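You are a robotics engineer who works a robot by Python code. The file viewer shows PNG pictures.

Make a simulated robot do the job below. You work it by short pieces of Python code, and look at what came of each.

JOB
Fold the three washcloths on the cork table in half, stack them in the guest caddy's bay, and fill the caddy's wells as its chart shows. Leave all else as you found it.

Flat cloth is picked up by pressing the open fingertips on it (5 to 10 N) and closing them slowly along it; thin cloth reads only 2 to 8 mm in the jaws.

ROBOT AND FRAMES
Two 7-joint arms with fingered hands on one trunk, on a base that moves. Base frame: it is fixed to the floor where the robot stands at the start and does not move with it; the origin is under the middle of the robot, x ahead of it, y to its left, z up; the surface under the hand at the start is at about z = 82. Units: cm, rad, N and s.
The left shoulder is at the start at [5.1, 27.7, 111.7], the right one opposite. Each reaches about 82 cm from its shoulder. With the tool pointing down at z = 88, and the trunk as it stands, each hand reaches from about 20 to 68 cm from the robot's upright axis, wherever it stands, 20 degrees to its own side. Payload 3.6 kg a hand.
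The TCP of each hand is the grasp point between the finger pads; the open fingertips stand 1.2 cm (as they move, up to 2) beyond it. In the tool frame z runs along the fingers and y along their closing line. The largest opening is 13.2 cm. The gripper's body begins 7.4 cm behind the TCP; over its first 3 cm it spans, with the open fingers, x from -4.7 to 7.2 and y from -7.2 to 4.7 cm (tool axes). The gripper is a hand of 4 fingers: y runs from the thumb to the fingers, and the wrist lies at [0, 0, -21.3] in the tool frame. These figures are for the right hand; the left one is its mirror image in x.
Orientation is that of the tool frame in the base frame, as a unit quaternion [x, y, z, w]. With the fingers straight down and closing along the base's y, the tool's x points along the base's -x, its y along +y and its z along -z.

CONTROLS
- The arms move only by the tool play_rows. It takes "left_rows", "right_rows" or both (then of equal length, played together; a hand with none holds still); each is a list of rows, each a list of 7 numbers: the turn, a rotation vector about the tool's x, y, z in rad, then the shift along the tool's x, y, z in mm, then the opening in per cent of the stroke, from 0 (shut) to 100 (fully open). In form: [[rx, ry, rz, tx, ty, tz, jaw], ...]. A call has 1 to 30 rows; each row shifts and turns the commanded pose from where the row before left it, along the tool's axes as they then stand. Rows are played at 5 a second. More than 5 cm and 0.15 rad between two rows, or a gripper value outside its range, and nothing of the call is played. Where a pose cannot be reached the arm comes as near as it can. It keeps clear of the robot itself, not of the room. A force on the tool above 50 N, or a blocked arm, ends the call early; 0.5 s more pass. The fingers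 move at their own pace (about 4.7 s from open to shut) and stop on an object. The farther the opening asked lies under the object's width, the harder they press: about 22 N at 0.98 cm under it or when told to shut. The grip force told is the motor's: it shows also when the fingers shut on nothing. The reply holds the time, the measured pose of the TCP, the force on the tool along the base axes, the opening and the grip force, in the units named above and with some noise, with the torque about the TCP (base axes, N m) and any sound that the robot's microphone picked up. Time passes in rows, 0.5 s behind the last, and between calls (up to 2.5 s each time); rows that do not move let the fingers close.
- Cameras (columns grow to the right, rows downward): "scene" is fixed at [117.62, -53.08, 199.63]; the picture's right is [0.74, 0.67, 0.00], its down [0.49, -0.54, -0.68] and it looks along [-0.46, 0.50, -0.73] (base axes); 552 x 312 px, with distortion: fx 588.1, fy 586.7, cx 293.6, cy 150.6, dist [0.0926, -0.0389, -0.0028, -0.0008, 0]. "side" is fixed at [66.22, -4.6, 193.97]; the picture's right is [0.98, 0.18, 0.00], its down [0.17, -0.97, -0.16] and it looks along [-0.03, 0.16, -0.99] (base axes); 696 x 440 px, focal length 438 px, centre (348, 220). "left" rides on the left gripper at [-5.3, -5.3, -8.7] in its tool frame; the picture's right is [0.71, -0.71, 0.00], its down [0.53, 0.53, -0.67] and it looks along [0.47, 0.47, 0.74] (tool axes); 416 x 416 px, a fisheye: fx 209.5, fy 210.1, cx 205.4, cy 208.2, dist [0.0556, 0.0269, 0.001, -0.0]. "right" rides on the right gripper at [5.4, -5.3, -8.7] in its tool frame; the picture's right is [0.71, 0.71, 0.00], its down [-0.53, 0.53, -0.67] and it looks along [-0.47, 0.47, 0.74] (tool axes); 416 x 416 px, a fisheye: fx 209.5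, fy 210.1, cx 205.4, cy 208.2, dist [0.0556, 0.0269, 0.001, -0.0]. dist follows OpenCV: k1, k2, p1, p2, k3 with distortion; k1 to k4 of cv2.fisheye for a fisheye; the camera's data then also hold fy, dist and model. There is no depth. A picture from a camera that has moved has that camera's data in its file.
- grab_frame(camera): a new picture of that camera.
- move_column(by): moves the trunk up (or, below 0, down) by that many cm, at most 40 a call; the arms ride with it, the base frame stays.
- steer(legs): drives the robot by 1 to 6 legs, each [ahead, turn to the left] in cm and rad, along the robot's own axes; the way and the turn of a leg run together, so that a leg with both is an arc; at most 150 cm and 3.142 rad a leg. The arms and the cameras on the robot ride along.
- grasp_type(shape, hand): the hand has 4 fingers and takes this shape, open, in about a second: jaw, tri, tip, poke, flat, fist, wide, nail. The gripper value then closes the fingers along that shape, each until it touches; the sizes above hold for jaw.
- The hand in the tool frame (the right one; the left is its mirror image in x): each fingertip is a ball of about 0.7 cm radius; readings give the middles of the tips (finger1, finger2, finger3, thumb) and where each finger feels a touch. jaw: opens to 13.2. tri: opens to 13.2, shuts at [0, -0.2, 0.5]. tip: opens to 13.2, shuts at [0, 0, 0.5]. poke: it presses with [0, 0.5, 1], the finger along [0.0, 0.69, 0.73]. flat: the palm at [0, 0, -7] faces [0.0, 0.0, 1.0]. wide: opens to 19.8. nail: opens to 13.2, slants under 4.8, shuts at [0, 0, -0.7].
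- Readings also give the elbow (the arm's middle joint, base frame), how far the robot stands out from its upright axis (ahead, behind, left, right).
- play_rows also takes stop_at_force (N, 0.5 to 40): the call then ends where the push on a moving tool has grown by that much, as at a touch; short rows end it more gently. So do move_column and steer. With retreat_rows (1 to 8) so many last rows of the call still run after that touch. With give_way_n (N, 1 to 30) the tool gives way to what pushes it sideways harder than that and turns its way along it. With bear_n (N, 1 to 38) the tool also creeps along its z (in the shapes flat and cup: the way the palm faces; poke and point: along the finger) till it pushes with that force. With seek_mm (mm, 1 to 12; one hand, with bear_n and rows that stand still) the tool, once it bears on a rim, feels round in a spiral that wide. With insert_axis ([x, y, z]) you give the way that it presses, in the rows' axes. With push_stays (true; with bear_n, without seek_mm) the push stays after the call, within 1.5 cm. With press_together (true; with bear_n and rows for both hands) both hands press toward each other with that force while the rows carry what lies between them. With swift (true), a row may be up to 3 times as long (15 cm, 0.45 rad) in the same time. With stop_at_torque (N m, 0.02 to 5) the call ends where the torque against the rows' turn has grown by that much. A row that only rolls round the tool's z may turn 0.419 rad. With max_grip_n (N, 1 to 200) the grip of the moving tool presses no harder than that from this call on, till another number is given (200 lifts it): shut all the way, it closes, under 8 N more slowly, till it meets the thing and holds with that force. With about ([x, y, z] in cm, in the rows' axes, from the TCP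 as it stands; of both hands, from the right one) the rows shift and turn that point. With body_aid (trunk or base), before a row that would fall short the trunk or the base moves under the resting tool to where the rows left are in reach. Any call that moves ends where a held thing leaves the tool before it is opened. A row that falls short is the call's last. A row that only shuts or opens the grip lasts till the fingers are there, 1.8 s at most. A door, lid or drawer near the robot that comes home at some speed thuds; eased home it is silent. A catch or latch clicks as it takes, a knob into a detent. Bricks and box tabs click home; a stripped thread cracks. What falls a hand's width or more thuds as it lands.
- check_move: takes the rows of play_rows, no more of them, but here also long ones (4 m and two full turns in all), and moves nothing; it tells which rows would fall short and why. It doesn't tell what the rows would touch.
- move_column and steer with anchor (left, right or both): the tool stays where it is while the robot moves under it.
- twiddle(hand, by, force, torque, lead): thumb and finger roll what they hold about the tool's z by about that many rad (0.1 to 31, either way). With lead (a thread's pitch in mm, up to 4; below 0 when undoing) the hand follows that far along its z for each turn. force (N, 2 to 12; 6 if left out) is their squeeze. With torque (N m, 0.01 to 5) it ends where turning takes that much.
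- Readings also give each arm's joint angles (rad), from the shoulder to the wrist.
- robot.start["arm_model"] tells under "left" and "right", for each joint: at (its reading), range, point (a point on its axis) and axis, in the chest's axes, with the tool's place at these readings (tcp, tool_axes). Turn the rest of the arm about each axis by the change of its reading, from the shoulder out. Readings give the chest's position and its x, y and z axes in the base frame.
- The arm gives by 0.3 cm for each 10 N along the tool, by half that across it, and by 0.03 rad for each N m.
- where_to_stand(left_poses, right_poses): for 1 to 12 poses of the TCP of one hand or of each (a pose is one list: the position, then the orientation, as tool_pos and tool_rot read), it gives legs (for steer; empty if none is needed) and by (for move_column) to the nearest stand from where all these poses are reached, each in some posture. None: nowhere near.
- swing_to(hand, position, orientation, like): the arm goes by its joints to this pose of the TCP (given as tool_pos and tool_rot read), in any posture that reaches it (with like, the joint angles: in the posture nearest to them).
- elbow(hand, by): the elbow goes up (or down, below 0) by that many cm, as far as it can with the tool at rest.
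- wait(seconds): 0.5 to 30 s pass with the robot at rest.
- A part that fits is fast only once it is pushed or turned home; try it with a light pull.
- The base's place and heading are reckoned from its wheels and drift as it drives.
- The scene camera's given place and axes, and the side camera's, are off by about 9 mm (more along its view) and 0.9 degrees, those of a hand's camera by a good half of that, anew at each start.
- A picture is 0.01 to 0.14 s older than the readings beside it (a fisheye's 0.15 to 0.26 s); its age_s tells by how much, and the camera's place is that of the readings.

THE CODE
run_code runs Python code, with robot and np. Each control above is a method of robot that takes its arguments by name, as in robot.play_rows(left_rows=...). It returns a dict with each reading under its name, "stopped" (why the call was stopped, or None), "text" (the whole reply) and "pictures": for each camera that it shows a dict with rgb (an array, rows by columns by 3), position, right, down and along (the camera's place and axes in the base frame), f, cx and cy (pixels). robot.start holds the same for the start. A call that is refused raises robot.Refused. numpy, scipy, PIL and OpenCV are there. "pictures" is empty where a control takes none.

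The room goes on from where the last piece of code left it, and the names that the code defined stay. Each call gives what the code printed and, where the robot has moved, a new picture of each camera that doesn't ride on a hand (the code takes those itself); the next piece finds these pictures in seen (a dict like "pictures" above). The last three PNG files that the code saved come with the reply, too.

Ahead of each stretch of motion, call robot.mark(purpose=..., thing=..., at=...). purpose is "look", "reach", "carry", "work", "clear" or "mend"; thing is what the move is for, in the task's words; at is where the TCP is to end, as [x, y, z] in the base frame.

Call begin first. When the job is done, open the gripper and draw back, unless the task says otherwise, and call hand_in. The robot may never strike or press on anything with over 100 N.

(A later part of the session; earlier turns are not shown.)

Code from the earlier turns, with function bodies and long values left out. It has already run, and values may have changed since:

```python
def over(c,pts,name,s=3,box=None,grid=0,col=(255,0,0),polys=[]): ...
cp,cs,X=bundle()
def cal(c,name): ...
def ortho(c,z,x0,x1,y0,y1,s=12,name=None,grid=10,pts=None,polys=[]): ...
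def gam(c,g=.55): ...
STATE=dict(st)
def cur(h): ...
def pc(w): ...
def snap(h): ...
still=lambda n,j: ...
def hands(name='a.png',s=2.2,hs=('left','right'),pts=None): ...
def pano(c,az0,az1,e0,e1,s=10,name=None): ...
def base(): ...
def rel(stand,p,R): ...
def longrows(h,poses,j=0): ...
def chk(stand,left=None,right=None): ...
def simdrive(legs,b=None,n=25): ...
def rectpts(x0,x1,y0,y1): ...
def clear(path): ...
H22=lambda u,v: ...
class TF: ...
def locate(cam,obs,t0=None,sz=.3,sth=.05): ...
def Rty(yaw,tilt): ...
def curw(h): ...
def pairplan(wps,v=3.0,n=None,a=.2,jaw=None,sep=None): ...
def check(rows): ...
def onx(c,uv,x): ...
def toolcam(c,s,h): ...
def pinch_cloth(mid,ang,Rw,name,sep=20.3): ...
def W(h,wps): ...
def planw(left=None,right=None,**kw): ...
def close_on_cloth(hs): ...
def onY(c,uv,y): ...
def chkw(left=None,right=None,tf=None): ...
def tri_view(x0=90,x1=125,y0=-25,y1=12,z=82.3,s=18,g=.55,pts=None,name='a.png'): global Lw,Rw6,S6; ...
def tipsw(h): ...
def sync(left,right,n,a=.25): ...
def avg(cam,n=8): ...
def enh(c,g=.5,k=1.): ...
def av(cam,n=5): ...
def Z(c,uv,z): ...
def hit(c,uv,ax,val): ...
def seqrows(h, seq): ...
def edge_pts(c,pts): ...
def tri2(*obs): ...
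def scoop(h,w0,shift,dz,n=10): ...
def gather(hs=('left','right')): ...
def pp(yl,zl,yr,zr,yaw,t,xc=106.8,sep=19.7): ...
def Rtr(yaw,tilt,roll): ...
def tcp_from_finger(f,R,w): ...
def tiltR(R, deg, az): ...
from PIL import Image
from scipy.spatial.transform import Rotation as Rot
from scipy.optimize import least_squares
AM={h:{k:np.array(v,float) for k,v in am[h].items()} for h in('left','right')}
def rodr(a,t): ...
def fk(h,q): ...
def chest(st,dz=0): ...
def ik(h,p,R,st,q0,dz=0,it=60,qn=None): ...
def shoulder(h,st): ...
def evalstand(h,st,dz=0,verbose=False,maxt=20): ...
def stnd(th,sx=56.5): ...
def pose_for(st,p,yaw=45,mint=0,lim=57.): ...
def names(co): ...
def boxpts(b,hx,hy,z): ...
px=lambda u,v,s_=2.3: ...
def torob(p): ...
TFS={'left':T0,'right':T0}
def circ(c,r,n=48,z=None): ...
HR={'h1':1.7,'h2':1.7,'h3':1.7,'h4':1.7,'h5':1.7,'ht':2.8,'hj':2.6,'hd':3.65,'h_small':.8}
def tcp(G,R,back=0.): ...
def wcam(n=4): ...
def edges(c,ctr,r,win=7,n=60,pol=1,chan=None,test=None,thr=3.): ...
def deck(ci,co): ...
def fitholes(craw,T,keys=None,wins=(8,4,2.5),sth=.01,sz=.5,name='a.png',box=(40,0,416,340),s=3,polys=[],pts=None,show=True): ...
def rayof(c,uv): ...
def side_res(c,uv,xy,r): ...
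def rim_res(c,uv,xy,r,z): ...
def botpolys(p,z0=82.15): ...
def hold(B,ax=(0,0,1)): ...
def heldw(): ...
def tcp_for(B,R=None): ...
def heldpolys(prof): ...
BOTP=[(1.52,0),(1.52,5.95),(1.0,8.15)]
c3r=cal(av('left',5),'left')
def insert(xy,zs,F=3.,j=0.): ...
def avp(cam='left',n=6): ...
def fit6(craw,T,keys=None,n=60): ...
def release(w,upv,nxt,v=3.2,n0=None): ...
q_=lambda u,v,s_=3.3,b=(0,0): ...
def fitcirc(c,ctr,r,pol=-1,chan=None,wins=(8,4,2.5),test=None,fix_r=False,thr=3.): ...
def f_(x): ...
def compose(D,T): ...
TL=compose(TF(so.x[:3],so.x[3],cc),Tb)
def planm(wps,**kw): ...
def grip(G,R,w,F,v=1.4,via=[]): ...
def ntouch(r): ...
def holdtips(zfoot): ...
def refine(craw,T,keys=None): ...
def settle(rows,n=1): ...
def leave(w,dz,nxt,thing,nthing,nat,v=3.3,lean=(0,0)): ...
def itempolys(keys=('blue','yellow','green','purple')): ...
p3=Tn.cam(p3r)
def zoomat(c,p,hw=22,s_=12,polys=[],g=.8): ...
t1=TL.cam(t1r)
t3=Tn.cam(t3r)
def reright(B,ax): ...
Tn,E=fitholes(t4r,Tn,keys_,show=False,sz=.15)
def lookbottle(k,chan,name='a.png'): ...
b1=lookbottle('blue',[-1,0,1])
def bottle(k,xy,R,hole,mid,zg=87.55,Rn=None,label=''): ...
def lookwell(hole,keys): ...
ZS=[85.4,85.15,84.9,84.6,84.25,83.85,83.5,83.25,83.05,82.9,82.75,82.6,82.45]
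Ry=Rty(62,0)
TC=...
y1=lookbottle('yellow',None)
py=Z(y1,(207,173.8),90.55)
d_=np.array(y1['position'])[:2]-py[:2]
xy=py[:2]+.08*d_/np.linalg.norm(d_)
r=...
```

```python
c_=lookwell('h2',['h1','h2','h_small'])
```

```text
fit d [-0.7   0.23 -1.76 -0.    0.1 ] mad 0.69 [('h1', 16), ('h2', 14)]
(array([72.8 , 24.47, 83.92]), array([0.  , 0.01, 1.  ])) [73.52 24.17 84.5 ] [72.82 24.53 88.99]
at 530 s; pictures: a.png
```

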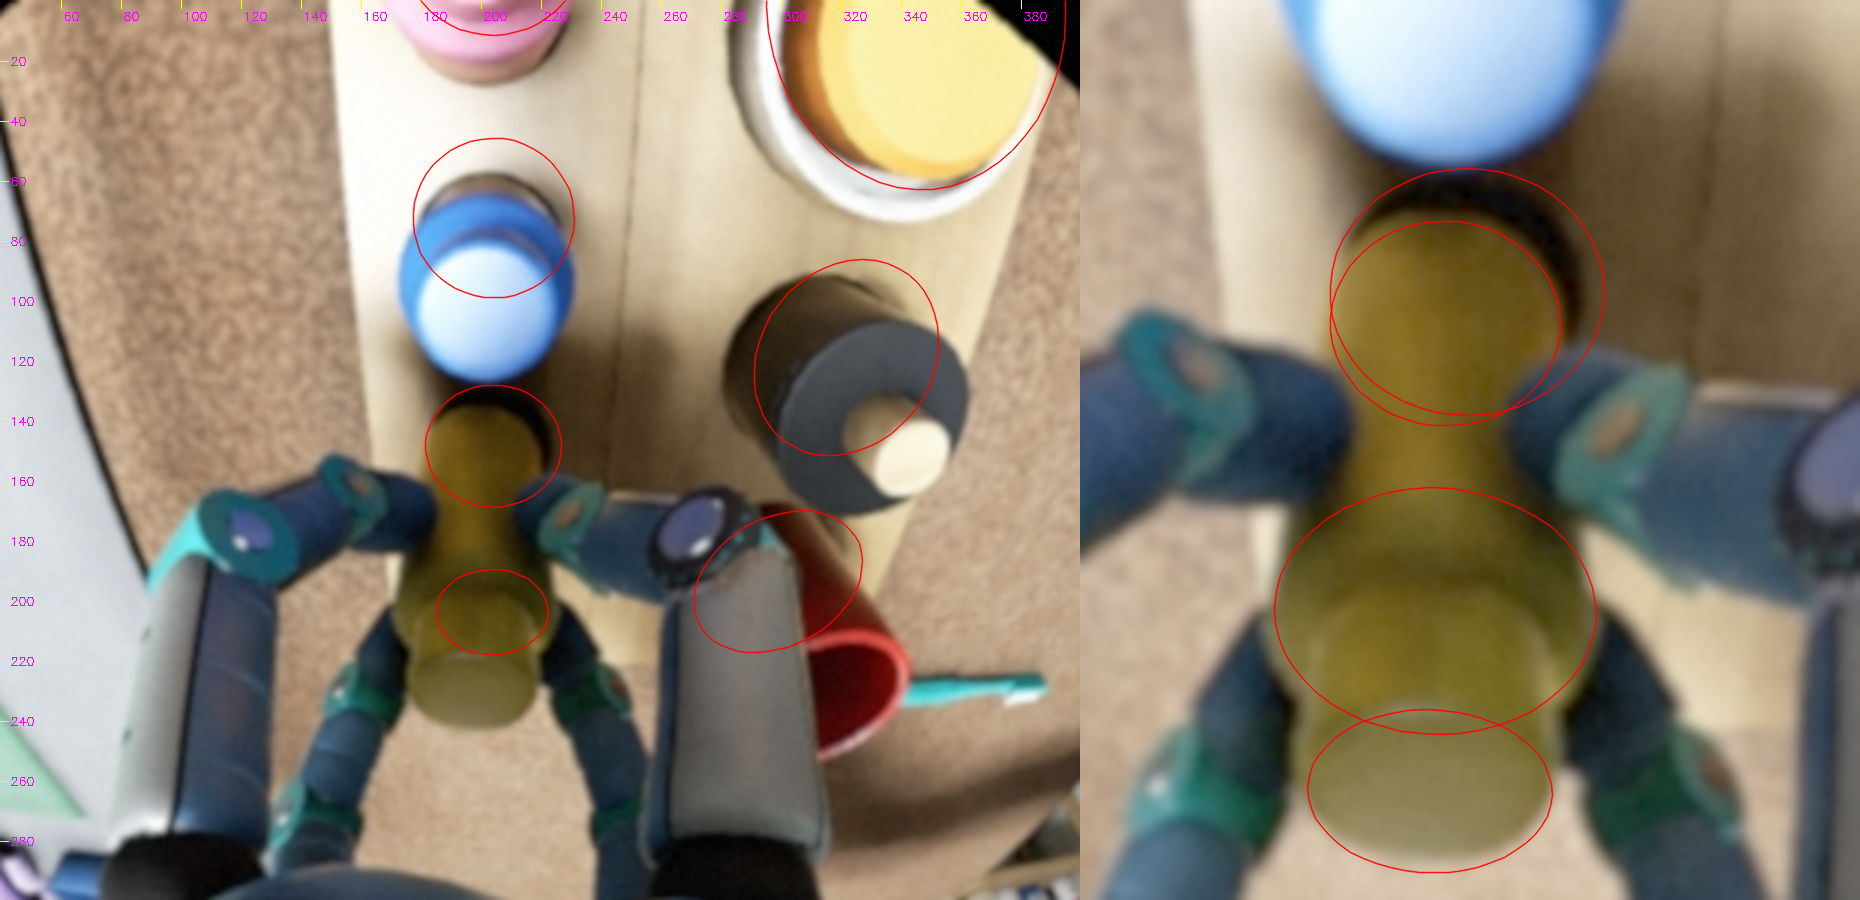

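```python
TFS['left']=TC
y3r=cal(av('left',8),'left'); y3=TC.cam(y3r)
print(heldw(),X['h2'],tipsw('left').mean(0))
over(gam(y3,.8),None,'b.png',4,(140,0,400,200),grid=20,polys=[circ(X[k],HR[k]) for k in HR])
im=np.hstack([over(gam(y3,.5),None,None,10,(160,110,240,190),grid=10),over(gam(y3,.5),None,None,10,(160,110,240,190),polys=heldpolys(BOTP)+[circ(X['h2'],1.72)])]); Image.fromarray(im).save('a.png')
```

```text
(array([73.5 , 24.24, 85.68]), array([0.  , 0.01, 1.  ])) [73.52 24.17 84.5 ] [73.52 24.3  90.76]
at 530 s; pictures: b.png, a.png
```

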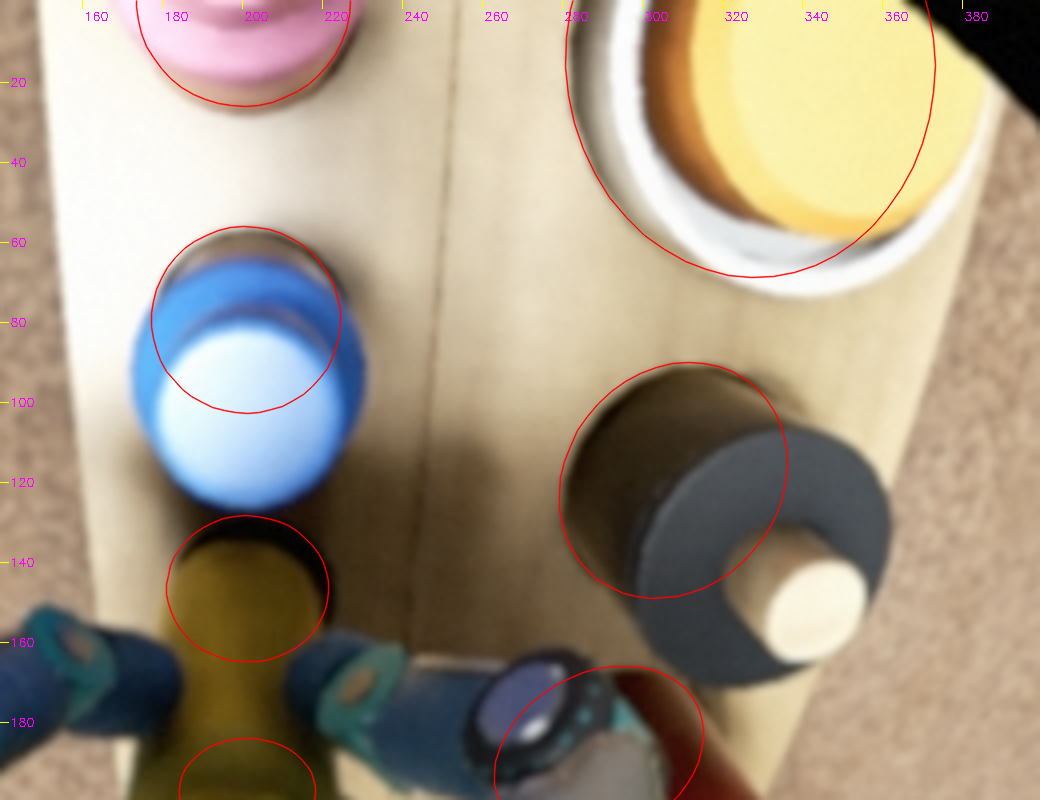

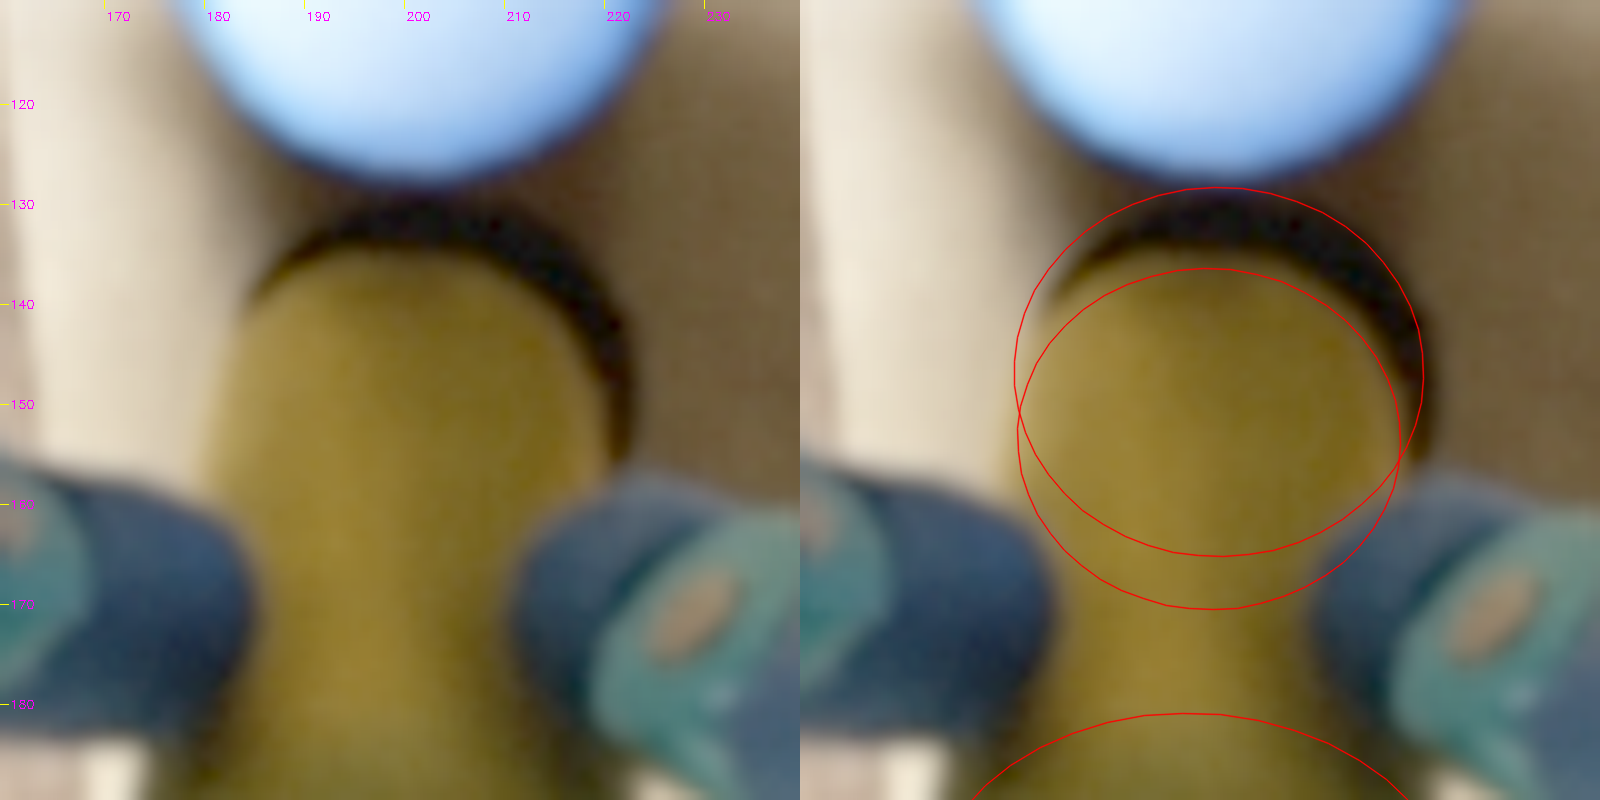

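```python
r=insert([73.53,24.03],ZS,F=3.5)
Rg=Rty(55,0)
if r['stopped'] and heldw()[0][2]<83.5:
    TC=TF(TC.t+[.06,.11,0],TC.th,TC.c); TFS['left']=TC
    r=leave(4.4,5.0,[(TC,(65,23.2,94),Rty(46,0),pc(4.6)),(TL,np.r_[X['green'][:2]+[5,.7],93.4],Rg,pc(5.2)),(TL,np.r_[X['green'][:2]+[.25,-.1],92.8],Rg,pc(5.2))],'yellow bottle','green bottle',TL.o(np.r_[X['green'][:2],88]),v=3.4)
    TFS['left']=TL
```

```text
t 532.8 stopped stopped in row 12 (left hand): the force on the tool changed by as much as was asked; the commanded pose now lies on the row's line, as far along as the tool got F [0.2, -0.2, 1.4] w 2.76 foot [73.63 24.01 83.11] [('left_touch', [[-1.45, -0.09, 0.58], [0.0, 1.66, 0.48], [1.65, 0.04, 0.51], [-0.03, -1.4, 0.46]]), ('stopped in row 12 (left hand)', "the force on the tool changed by as much as was asked; the commanded pose now lies on the row's line, as far along as the tool got")]
opened 4.41 None [0.1, -0.2, 0.4] None []
19 rows
['every row is in reach']
t 538.1 stopped: None
  left pos [29.34, 18.47, 93.02] rot [-0.466, 0.885, 0.002, 0.001] F [0.3, -0.1, 0.2] w 5.18 gf 0.1 elb [35.19, -8.2, 124.41]
  + left joints allow a turn about the tool's z of [0.698, -6.109]
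at 538 s; pictures: scene, side
```

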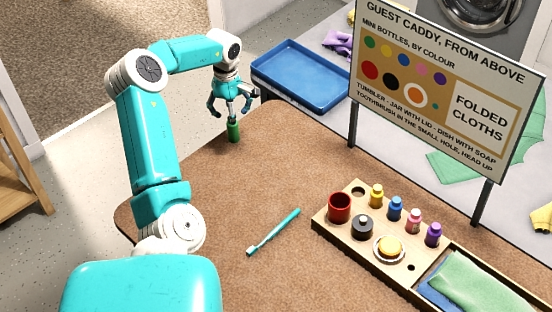

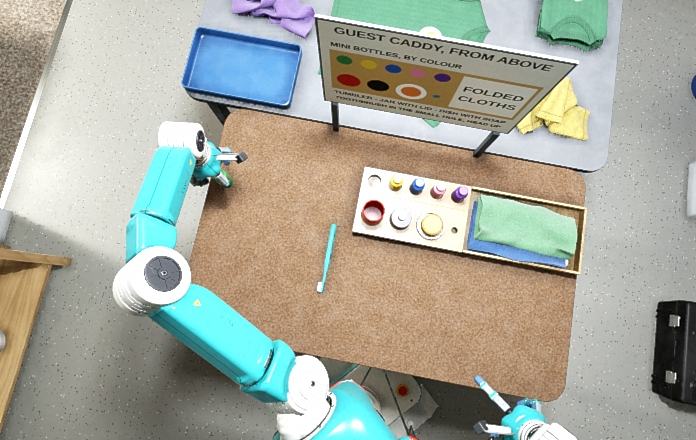

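```python
g1=lookbottle('green',None)
```

```text
[29.96 17.66 92.88] [0.932, 2.236, -1.665, 1.34, -0.853, 1.15, -2.309]
at 538 s; pictures: a.png
```

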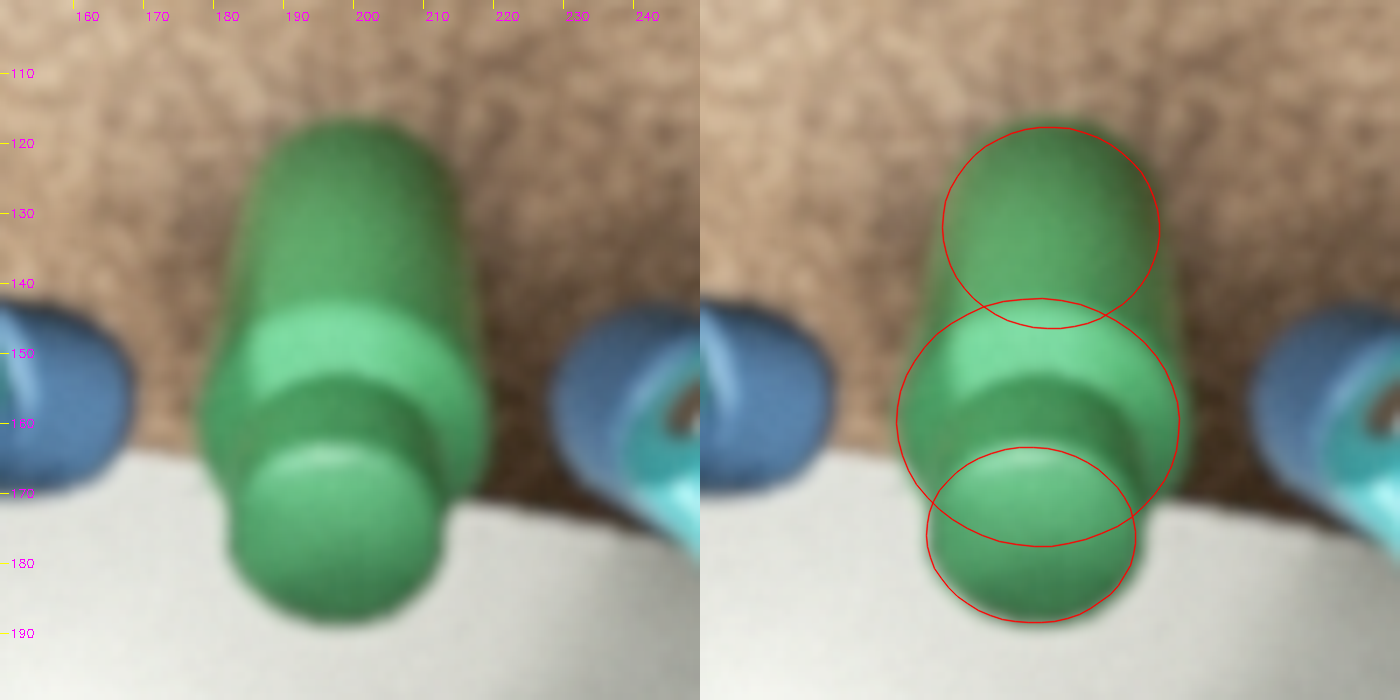

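```python
py=Z(g1,(197.4,175.9),90.55); d_=np.array(g1['position'])[:2]-py[:2]; xy=py[:2]+.04*d_/np.linalg.norm(d_); print(py,xy)
r=bottle('green',xy,Rg,'h1',[(TL,[38,20,87.2]),(TC,[56,23.6,88.0]),(TC,[66,24.3,87.4])],label='green bottle to the first well')
```

```text
[29.95 17.91 90.55] [29.99 17.92]
t 541.1 stopped None w 2.8 gf 7.0 F [0.1, -0.1, 0.3] touch [[-1.53, 0.0, 0.53], [0.08, 1.61, 0.46], [1.76, 0.0, 0.47], [0.04, -1.6, 0.52]] tips [[-1.87, 0.07, 0.46], [0.0, 1.97, 0.53], [2.13, 0.01, 0.54], [0.0, -1.96, 0.45]]
held at [29.91 17.83 87.58] [0.07 0.   5.62]
19
['every row is in reach']
t 545.0 stopped: None
  left pos [67.21, 25.68, 91.22] rot [-0.375, 0.927, -0.004, -0.002] F [0.0, -0.2, -0.2] w 2.8 gf 7.3 elb [46.4, 5.9, 115.7]
  + left_touch [[-1.47, 0.03, 0.5], [0.13, 1.63, 0.53], [1.69, -0.03, 0.44], [0.02, -1.65, 0.52]]
  + left joints allow a turn about the tool's z of [1.396, -4.363]
at 545 s; pictures: scene, side
```

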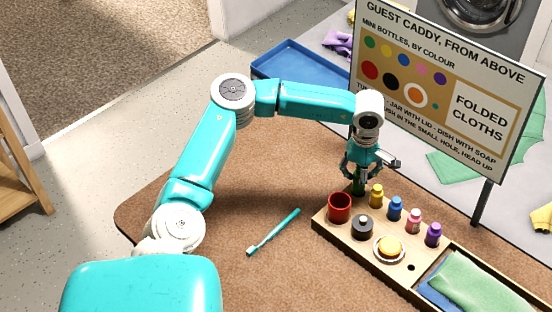

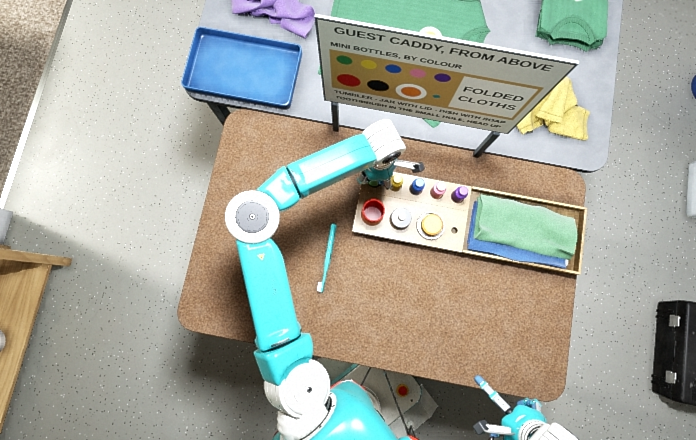

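```python
g3r=cal(av('left',8),'left'); g3=TC.cam(g3r)
print(heldw(),X['h1'],tipsw('left').mean(0))
over(gam(g3,.8),None,'b.png',4,(140,0,400,200),grid=20,polys=[circ(X[k],HR[k]) for k in HR])
im=np.hstack([over(gam(g3,.5),None,None,10,(160,110,240,190),grid=10),over(gam(g3,.5),None,None,10,(160,110,240,190),polys=heldpolys(BOTP)+[circ(X['h1'],1.72)])]); Image.fromarray(im).save('a.png')
```

```text
(array([68.18, 24.28, 85.57]), array([0.  , 0.01, 1.  ])) [68.04 24.31 84.5 ] [68.18 24.35 90.7 ]
at 545 s; pictures: b.png, a.png
```

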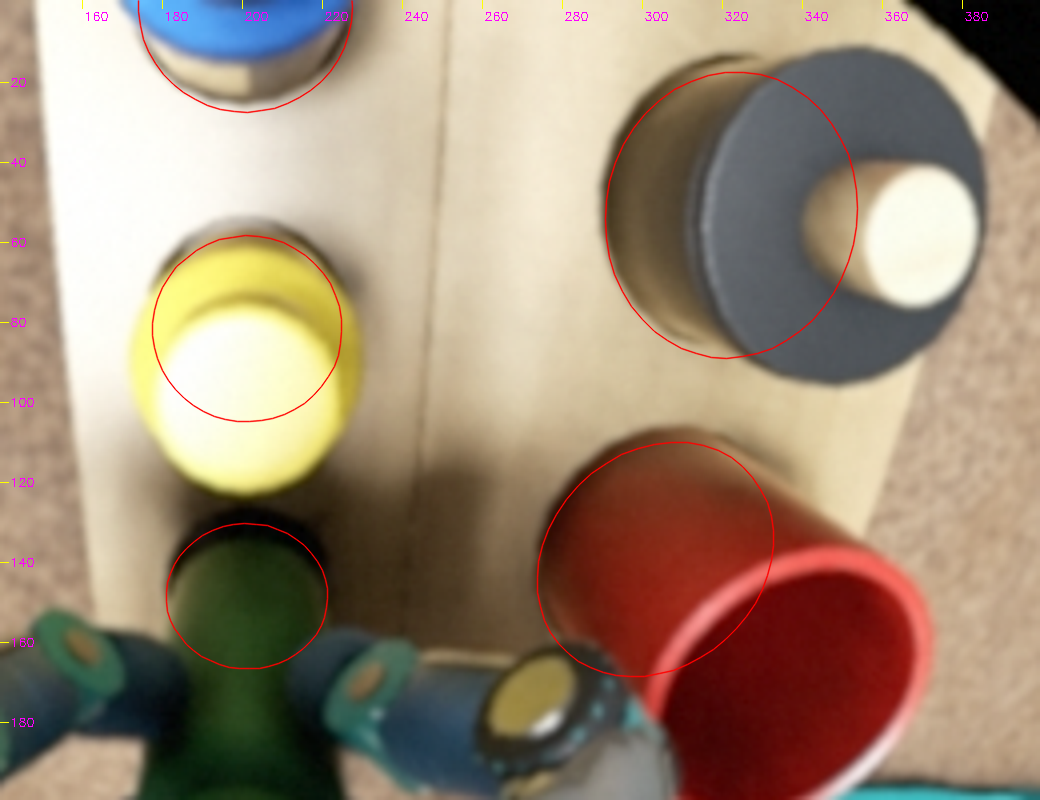

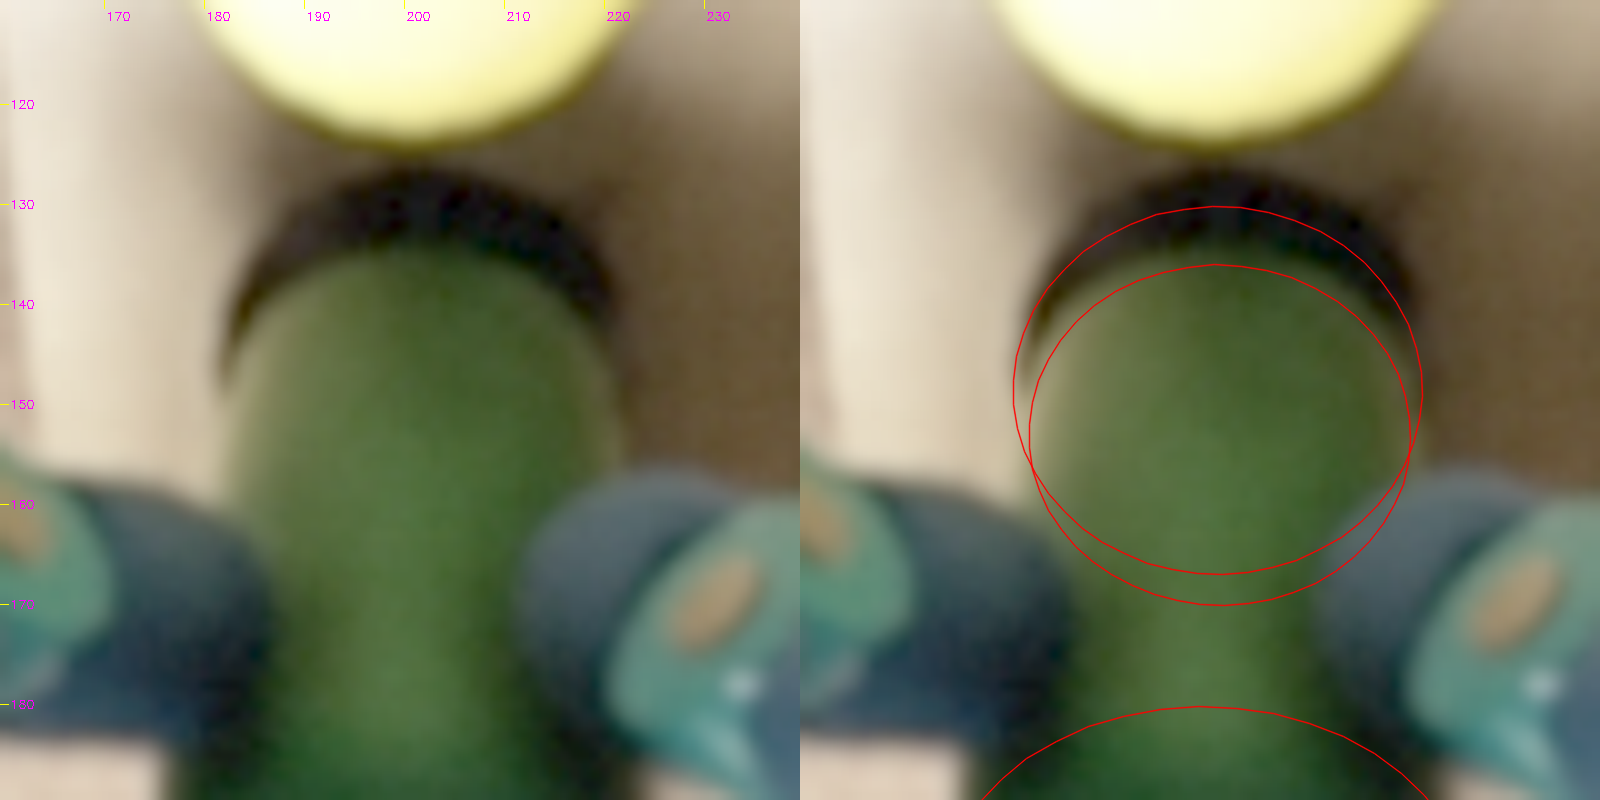

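```python
r=insert([68.40,24.31],ZS,F=3.5)
# toothbrush: study its shape in earlier pictures
ims=[ortho(gam(c_,g_),82.9,55.5,63.5,-7.5,13.5,s=42,grid=1) for c_,g_ in((t1,1.3),(t3,1.3),(Tn.cam(c3r) if False else p3,1.),(cal(av('scene',8),'scene'),1.3),(cal(av('side',8),'side'),1.3))]
Image.fromarray(np.hstack(ims)).save('a.png')
```

```text
t 548.0 stopped stopped in row 12 (left hand): the force on the tool changed by as much as was asked; the commanded pose now lies on the row's line, as far along as the tool got F [0.1, 0.2, 2.1] w 2.83 foot [68.37 24.32 83.05] [('left_touch', [[-1.45, 0.05, 0.49], [0.12, 1.62, 0.4], [1.71, -0.04, 0.49], [0.01, -1.56, 0.37]]), ('stopped in row 12 (left hand)', "the force on the tool changed by as much as was asked; the commanded pose now lies on the row's line, as far along as the tool got")]
at 548 s; pictures: scene, side, a.png
```

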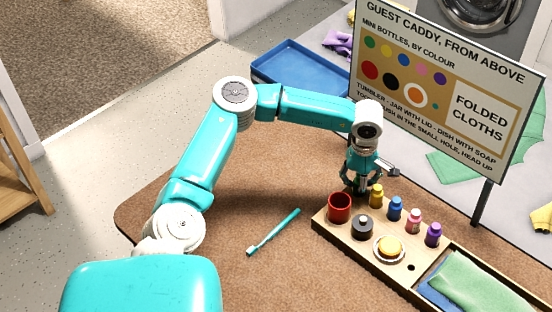

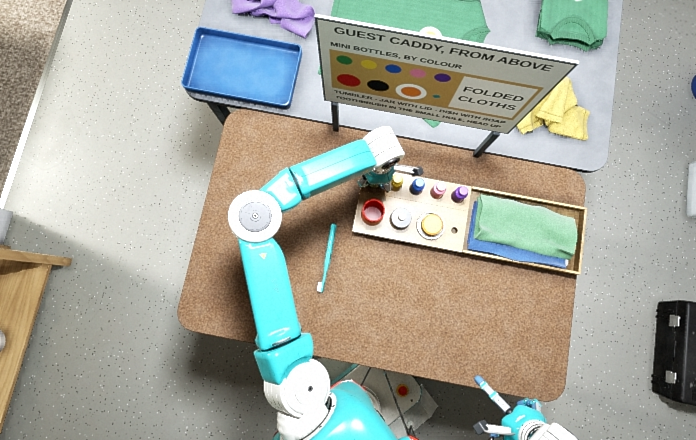

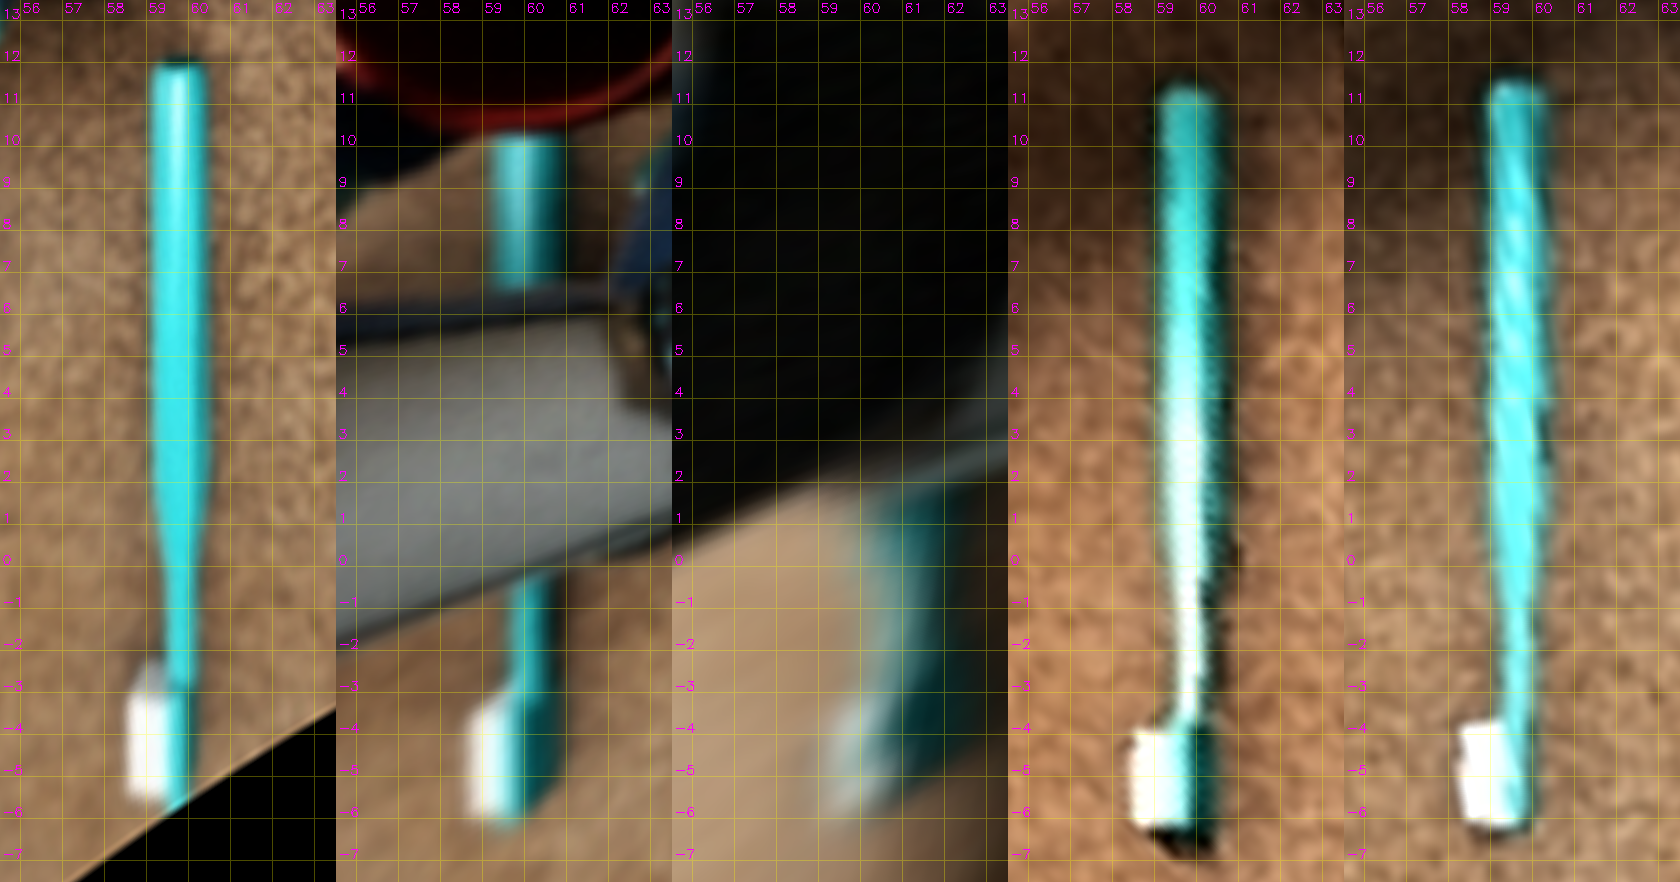

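```python
Rk=Rty(-45,0); Gk=np.array([59.75,3.2,83.3])
def Rturn(s_,phi=90.): return Rot.from_euler('z',np.radians((phi+90)*s_))*Rot.from_euler('x',-np.radians(90*s_))*Rk
Rf=Rturn(1); print(Rf.as_matrix().round(2))
hole=X['h_small']
Gf=np.array([hole[0],hole[1]-.15,91.3])
path=[(tcp(Gk,Rk,9),Rk),(tcp(Gk,Rk),Rk),(tcp(Gk,Rk,5),Rk)]
for s_,p_ in((.1,(61,3,92)),(.25,(66,2.5,95)),(.5,(76,2.5,97)),(.75,(85,5,97)),(.92,(89.5,11,96.5)),(1,(hole[0],hole[1]-.6,94.4))): path.append((np.array(p_,float),Rturn(s_)))
path.append((tcp(Gf,Rf),Rf))
q=np.array(STATE['left_joint angles']); pp,RR=curw('left'); prev=(pp+[0,0,5],RR)
for p_,R_ in path:
    rv=(R_*prev[1].inv()).as_rotvec()
    for u in np.linspace(0,1,8)[1:]:
        q,err,pts=ik('left',TC.o(prev[0]+(p_-prev[0])*u),TC.oR(Rot.from_rotvec(rv*u)*prev[1]),base(),q,it=30)
    prev=(p_,R_); print(p_.round(1),'err %.2f'%err,q.round(2),'elb',pts[3].round(0),'wr',pts[5].round(0))
chkw(left=[(pp+[0,0,5],RR)]+path,tf={'left':TC})
```

```text
[[ 0.71 -0.71  0.  ]
 [-0.    0.    1.  ]
 [-0.71 -0.71 -0.  ]]
[59.8  3.2 92.8] err 0.00 [ 1.08  2.23 -1.26  2.42 -1.32  1.17 -2.74] elb [ 35.  -8. 125.] wr [ 59.   4. 114.]
[59.8  3.2 83.8] err 0.00 [ 0.93  2.06 -1.42  2.4  -1.62  0.95 -2.58] elb [ 37.  -4. 122.] wr [ 59.   4. 105.]
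[59.8  3.2 88.8] err 0.02 [ 1.02  2.16 -1.34  2.42 -1.45  1.06 -2.68] elb [ 36.  -6. 124.] wr [ 59.   4. 110.]
[61.  3. 92.] err 0.00 [ 1.07  2.15 -1.28  2.31 -1.17  1.19 -2.53] elb [ 36.  -6. 124.] wr [ 59.   7. 113.]
[66.   2.5 95. ] err 0.00 [ 1.12  2.12 -1.26  2.22 -0.89  1.14 -2.19] elb [ 36.  -5. 123.] wr [ 59.  10. 115.]
[76.   2.5 97. ] err 0.00 [ 1.03  2.17 -1.26  2.45 -0.86  0.41 -1.49] elb [ 36.  -6. 124.] wr [ 60.   4. 112.]
[85.  5. 97.] err 16.24 [ 0.74  1.55 -0.97  2.46 -2.81  1.33  0.9 ] elb [ 43.   5. 111.] wr [ 71.  -1. 104.]
[89.5 11.  96.5] err 0.00 [ 1.96  0.74 -2.36  2.28 -2.67  1.87  1.93] elb [ 73.   4. 123.] wr [83. -8. 99.]
[90.3 14.4 94.4] err 0.02 [ 1.85  0.59 -2.33  1.96 -2.49  1.96  1.95] elb [ 77.   3. 119.] wr [89. -5. 94.]
[90.3 14.4 91.3] err 0.02 [ 1.77  0.54 -2.35  1.9  -2.5   1.96  1.99] elb [ 78.   3. 116.] wr [89. -6. 91.]
   ['left hand would fall short: row 8, 9, 10, 11 (row 8: joint 1, 4 at its end (1 is at the shoulder); short by 5.5 cm and 0.524 rad; another posture of the arm reaches the last pose; with body_aid the robot looks for a place from which the rows are in reach)']
at 548 s; pictures: scene, side
```

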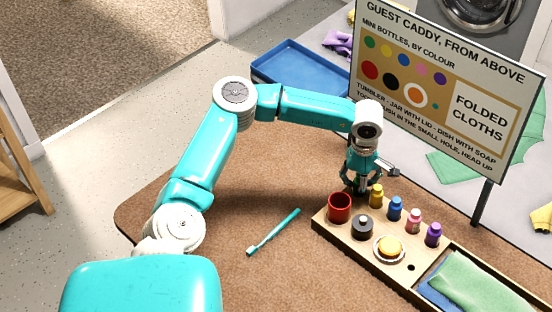

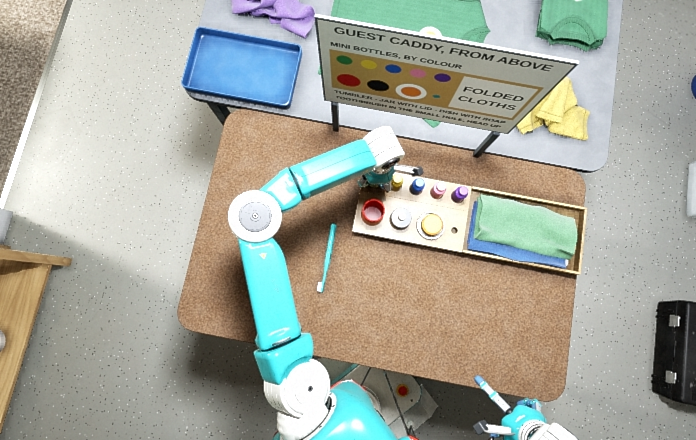

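```python
cr=cal(av('left',4),'left'); tcam=toolcam(cr,STATE,'left')
over(gam(cr,.7),None,'a.png',4,(70,120,340,320),grid=10)
def hitT(uv,ax,val):
    o=np.array(cr['position']); d=Z(cr,uv,o[2]-5)-o; p,R=cur('left'); o=R.inv().apply(o-p); d=R.inv().apply(d); return (o+d*(val-o[ax])/d[ax]).round(2)
print('thumb knuckle',hitT((272.5,173.5),0,-1.0),hitT((258,178),0,-1.0),hitT((283,165),0,-1.0),'dip',hitT((228,170),0,-.85))
print('f1 knuckle',hitT((122,174),1,-1.0))
def mkpath(phi,gl,hov=3.1):
    Gk=np.array([59.75,11.75-gl,83.3]); u=np.array([np.cos(np.radians(phi)),np.sin(np.radians(phi)),0])
    RT=lambda a,b:Rot.from_euler('z',np.radians((phi+90)*a))*Rot.from_euler('x',-np.radians(90*b))*Rk
    Rf=RT(1,1); Pf=np.r_[hole[:2],82.85+gl]-.65*u
    P=[(tcp(Gk,Rk,8),Rk),(tcp(Gk,Rk),Rk),(tcp(Gk,Rk,3),RT(0,0))]
    for a,b,p_ in((.12,0,(63,4,91)),(.35,.03,(73,5,94.5)),(.6,.15,(82,6,96.5)),(.85,.45,(88,8,98)),(.97,.75,(89.6,11.5,98)),(1,1,Pf+[0,0,hov+.6])): P.append((np.array(p_,float),RT(a,b)))
    P.append((Pf,Rf)); return P
def runpath(path,T=TC,show=True):
    q=np.array(STATE['left_joint angles']); pp,RR=curw('left'); prev=(pp+[0,0,5],RR)
    for p_,R_ in path:
        rv=(R_*prev[1].inv()).as_rotvec()
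        for u in np.linspace(0,1,8)[1:]:
            q,err,pts=ik('left',T.o(prev[0]+(p_-prev[0])*u),T.oR(Rot.from_rotvec(rv*u)*prev[1]),base(),q,it=30)
        prev=(p_,R_)
        if show: print(p_.round(1),'err %.2f'%err,q.round(2),'elb',pts[3].round(0),'wr',pts[5].round(0))
    chkw(left=[(pp+[0,0,5],RR)]+path,tf={'left':T})
for phi in (70,80,88):
    print('phi',phi); runpath(mkpath(phi,9.4))
```

```text
thumb knuckle [-1.   -4.64 -3.54] [-1.   -4.09 -3.25] [-1.   -5.1  -3.49] dip [-0.85 -2.79 -1.07]
f1 knuckle [-4.61 -1.   -3.52]
phi 70
[59.8  2.3 91.8] err 0.00 [ 1.06  2.23 -1.28  2.45 -1.35  1.13 -2.71] elb [ 35.  -8. 125.] wr [ 59.   4. 113.]
[59.8  2.3 83.8] err 0.00 [ 0.92  2.07 -1.42  2.43 -1.64  0.94 -2.55] elb [ 37.  -4. 122.] wr [ 59.   4. 105.]
[59.8  2.3 86.8] err 0.01 [ 0.97  2.13 -1.37  2.45 -1.53  1.   -2.62] elb [ 36.  -6. 123.] wr [ 59.   4. 108.]
[63.  4. 91.] err 0.00 [ 1.07  2.07 -1.24  2.39 -1.39  1.18 -2.27] elb [ 37.  -4. 123.] wr [ 62.   5. 112.]
[73.   5.  94.5] err 0.00 [ 1.21  1.74 -1.1   2.24 -1.33  1.4  -1.41] elb [ 43.   3. 119.] wr [ 71.   7. 116.]
[82.   6.  96.5] err 0.00 [ 1.3   1.56 -1.09  2.15 -1.41  1.31 -0.6 ] elb [ 47.   6. 118.] wr [ 76.   7. 117.]
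[88.  8. 98.] err 0.00 [ 1.27  1.46 -1.09  2.37 -2.12  1.27  0.53] elb [ 50.   7. 116.] wr [ 77.  -1. 114.]
[89.6 11.5 98. ] err 1.70 [ 1.29  1.23 -1.37  2.4  -2.81  1.67  1.04] elb [ 56.   9. 112.] wr [ 80.  -5. 106.]
[90.1 14.4 96. ] err 1.25 [ 1.96  0.68 -2.52  2.18 -2.81  1.83  2.04] elb [ 74.   3. 123.] wr [83. -5. 96.]
[90.1 14.4 92.2] err 1.63 [ 1.86  0.61 -2.52  2.11 -2.81  1.86  2.09] elb [ 76.   4. 120.] wr [83. -5. 93.]
   ['every row is in reach']
phi 80
[59.8  2.3 91.8] err 0.00 [ 1.06  2.23 -1.28  2.45 -1.35  1.13 -2.71] elb [ 35.  -8. 125.] wr [ 59.   4. 113.]
[59.8  2.3 83.8] err 0.00 [ 0.92  2.07 -1.42  2.43 -1.64  0.94 -2.55] elb [ 37.  -4. 122.] wr [ 59.   4. 105.]
[59.8  2.3 86.8] err 0.01 [ 0.97  2.13 -1.37  2.45 -1.53  1.   -2.62] elb [ 36.  -6. 123.] wr [ 59.   4. 108.]
[63.  4. 91.] err 0.00 [ 1.07  2.07 -1.24  2.39 -1.39  1.18 -2.25] elb [ 37.  -4. 123.] wr [ 62.   5. 112.]
[73.   5.  94.5] err 0.00 [ 1.21  1.74 -1.1   2.24 -1.33  1.4  -1.35] elb [ 43.   3. 119.] wr [ 71.   7. 116.]
[82.   6.  96.5] err 0.00 [ 1.3   1.56 -1.09  2.17 -1.43  1.31 -0.47] elb [ 47.   6. 118.] wr [ 76.   6. 117.]
[88.  8. 98.] err 0.00 [ 1.31  1.39 -1.11  2.37 -2.15  1.42  0.69] elb [ 52.   8. 115.] wr [ 79.  -2. 114.]
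[89.6 11.5 98. ] err 0.03 [ 1.29  1.11 -1.33  2.33 -2.81  1.88  1.09] elb [ 59.   9. 111.] wr [ 84.  -6. 106.]
[90.2 14.4 96. ] err 0.32 [ 1.81  0.76 -2.27  2.11 -2.79  1.96  1.82] elb [ 72.   6. 119.] wr [86. -5. 96.]
[90.2 14.4 92.2] err 0.02 [ 1.75  0.67 -2.34  2.03 -2.77  1.96  1.92] elb [ 74.   5. 117.] wr [86. -5. 92.]
   ['every row is in reach']
phi 88
[59.8  2.3 91.8] err 0.00 [ 1.06  2.23 -1.28  2.45 -1.35  1.13 -2.71] elb [ 35.  -8. 125.] wr [ 59.   4. 113.]
[59.8  2.3 83.8] err 0.00 [ 0.92  2.07 -1.42  2.43 -1.64  0.94 -2.55] elb [ 37.  -4. 122.] wr [ 59.   4. 105.]
[59.8  2.3 86.8] err 0.01 [ 0.97  2.13 -1.37  2.45 -1.53  1.   -2.62] elb [ 36.  -6. 123.] wr [ 59.   4. 108.]
[63.  4. 91.] err 0.00 [ 1.07  2.07 -1.24  2.39 -1.39  1.18 -2.23] elb [ 37.  -4. 123.] wr [ 62.   5. 112.]
[73.   5.  94.5] err 0.00 [ 1.21  1.74 -1.1   2.24 -1.34  1.4  -1.3 ] elb [ 43.   3. 119.] wr [ 71.   7. 116.]
[82.   6.  96.5] err 0.00 [ 1.3   1.56 -1.09  2.18 -1.46  1.32 -0.37] elb [ 47.   6. 118.] wr [ 76.   6. 117.]
[88.  8. 98.] err 0.00 [ 1.35  1.33 -1.14  2.36 -2.16  1.53  0.82] elb [ 54.   8. 115.] wr [ 80.  -3. 114.]
[89.6 11.5 98. ] err 0.67 [ 1.45  1.04 -1.48  2.26 -2.68  1.96  1.26] elb [ 63.   9. 113.] wr [ 86.  -7. 106.]
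[90.3 14.4 96. ] err 0.11 [ 1.87  0.64 -2.32  2.01 -2.53  1.96  1.92] elb [ 76.   4. 120.] wr [89. -6. 96.]
[90.3 14.4 92.2] err 0.02 [ 1.79  0.57 -2.35  1.94 -2.54  1.96  1.98] elb [ 77.   3. 117.] wr [89. -6. 92.]
   ['every row is in reach']
at 548 s; pictures: scene, side, a.png
```

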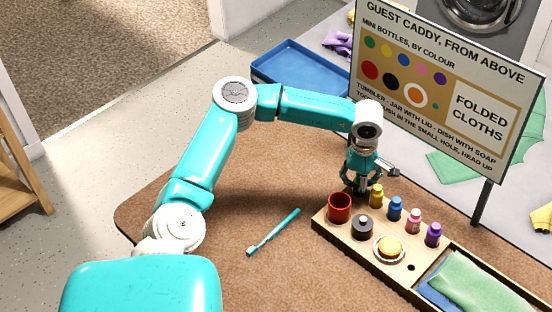

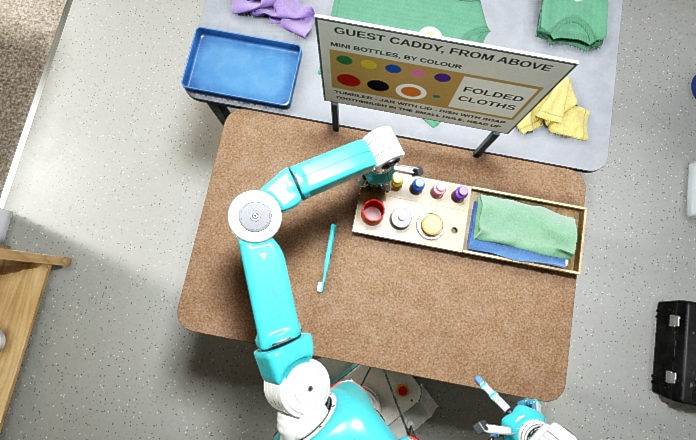

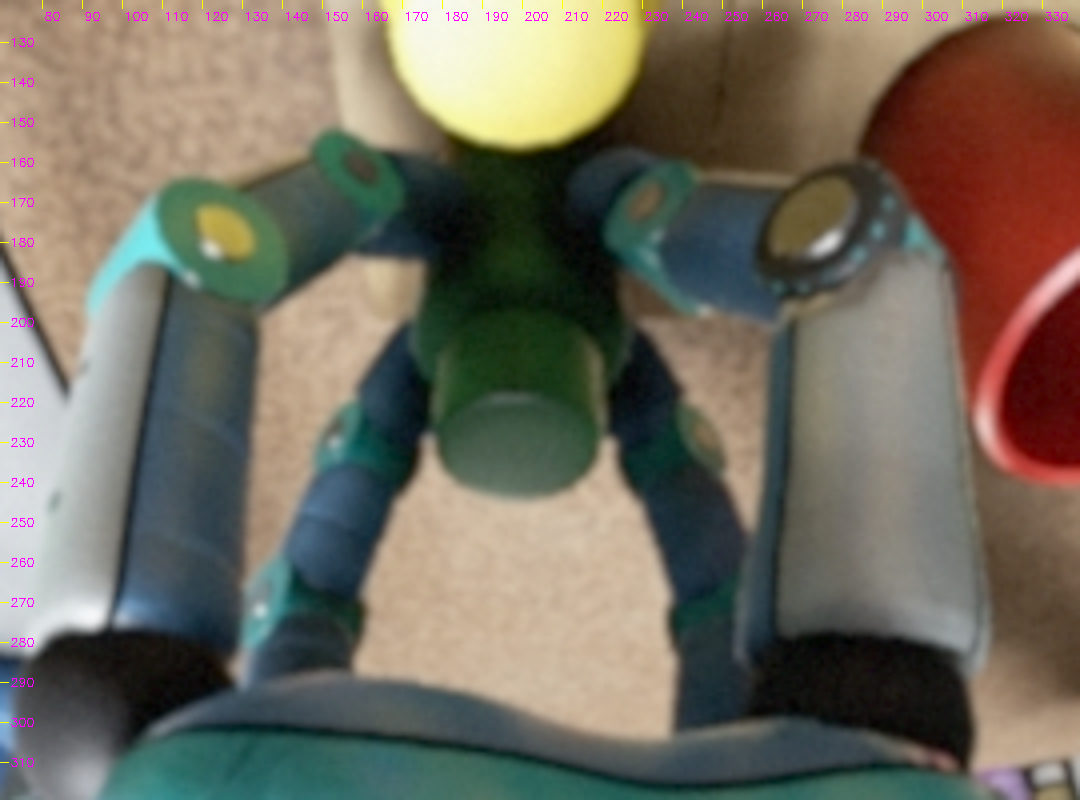

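```python
lo_,hi_=AM['left']['range'].T
def bestq(p,R,q0,dz=0,T=TC):
    c,Rc=chest(base(),dz); pt=Rc.T@(T.o(np.array(p))-c); Rt=Rc.T@T.oR(R).as_matrix()
    def res(q):
        x,Rx,_,_=fk('left',q); m=np.minimum(q-lo_,hi_-q)
        return np.r_[(pt-x)*10,300*Rot.from_matrix(Rt@Rx.T).as_rotvec(),np.exp(-m*6)]
    so=least_squares(res,np.clip(q0,lo_+.01,hi_-.01),bounds=(lo_,hi_)); q=so.x; m=np.minimum(q-lo_,hi_-q)
    return q,m.min(),np.linalg.norm(so.fun[:6])/10,(Rc@fk('left',q)[2][3])+c
for dz in (0,6,12):
    for phi in (70,80,90,100):
        P_=mkpath(phi,9.2); o=[]
        for p_,R_ in (P_[-3],P_[-2],P_[-1]):
            q,m,e,el=bestq(p_,R_,[1.8,.6,-2.3,2,-2.5,1.8,1.9],dz); o.append('m %.2f e %.2f'%(m,e))
        print(dz,phi,o,q.round(2),el.round(0))
    q,m,e,el=bestq(*P_[1],[.92,2.07,-1.42,2.4,-1.6,.94,-2.5],dz); print('   pick',round(m,2),q.round(2))
```

```text
0 70 ['m 0.13 e 0.00', 'm 0.01 e 0.00', 'm 0.00 e 0.00'] [ 1.86  0.61 -2.57  2.1  -2.86  1.86  2.09] [ 76.   4. 119.]
0 80 ['m 0.20 e 0.00', 'm 0.12 e 0.00', 'm 0.10 e 0.00'] [ 1.83  0.58 -2.45  2.02 -2.66  1.9   2.04] [ 77.   3. 118.]
0 90 ['m 0.29 e 0.00', 'm 0.13 e 0.00', 'm 0.11 e 0.00'] [ 1.85  0.48 -2.43  1.91 -2.4   1.89  2.07] [ 79.   1. 118.]
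0 100 ['m 0.34 e 0.00', 'm 0.14 e 0.00', 'm 0.13 e 0.00'] [ 1.87  0.4  -2.43  1.77 -2.18  1.87  2.05] [ 81.  -0. 118.]
   pick 0.13 [-0.12  2.24 -0.5   2.38 -1.47  0.65 -2.58]
6 70 ['m 0.04 e 0.00', 'm 0.00 e 0.11', 'm 0.00 e 0.30'] [ 1.7   0.51 -2.57  1.95 -2.86  1.88  2.14] [ 78.   4. 120.]
6 80 ['m 0.23 e 0.00', 'm 0.10 e 0.00', 'm 0.10 e 0.00'] [ 1.67  0.49 -2.46  1.87 -2.69  1.91  2.09] [ 78.   3. 119.]
6 90 ['m 0.33 e 0.00', 'm 0.11 e 0.00', 'm 0.10 e 0.00'] [ 1.69  0.42 -2.43  1.76 -2.45  1.9   2.09] [ 80.   2. 119.]
6 100 ['m 0.32 e 0.00', 'm 0.13 e 0.00', 'm 0.12 e 0.00'] [ 1.7   0.34 -2.42  1.62 -2.24  1.88  2.07] [ 82.   0. 118.]
   pick 0.22 [-0.49  1.72 -0.03  2.29 -1.82  1.05 -2.5 ]
12 70 ['m 0.00 e 0.01', 'm 0.00 e 0.44', 'm 0.00 e 0.68'] [ 1.54  0.43 -2.57  1.76 -2.86  1.86  2.16] [ 78.   3. 120.]
12 80 ['m 0.17 e 0.00', 'm 0.10 e 0.00', 'm 0.09 e 0.00'] [ 1.52  0.42 -2.47  1.69 -2.73  1.89  2.1 ] [ 79.   3. 119.]
12 90 ['m 0.32 e 0.00', 'm 0.10 e 0.00', 'm 0.11 e 0.00'] [ 1.52  0.36 -2.42  1.58 -2.53  1.9   2.07] [ 80.   1. 119.]
12 100 ['m 0.31 e 0.00', 'm 0.12 e 0.00', 'm 0.13 e 0.00'] [ 1.52  0.29 -2.41  1.44 -2.32  1.88  2.05] [ 82.  -0. 118.]
   pick 0.31 [-0.24  1.53 -0.36  2.2  -2.01  1.09 -2.51]
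at 548 s; pictures: none, as the robot has not moved
```

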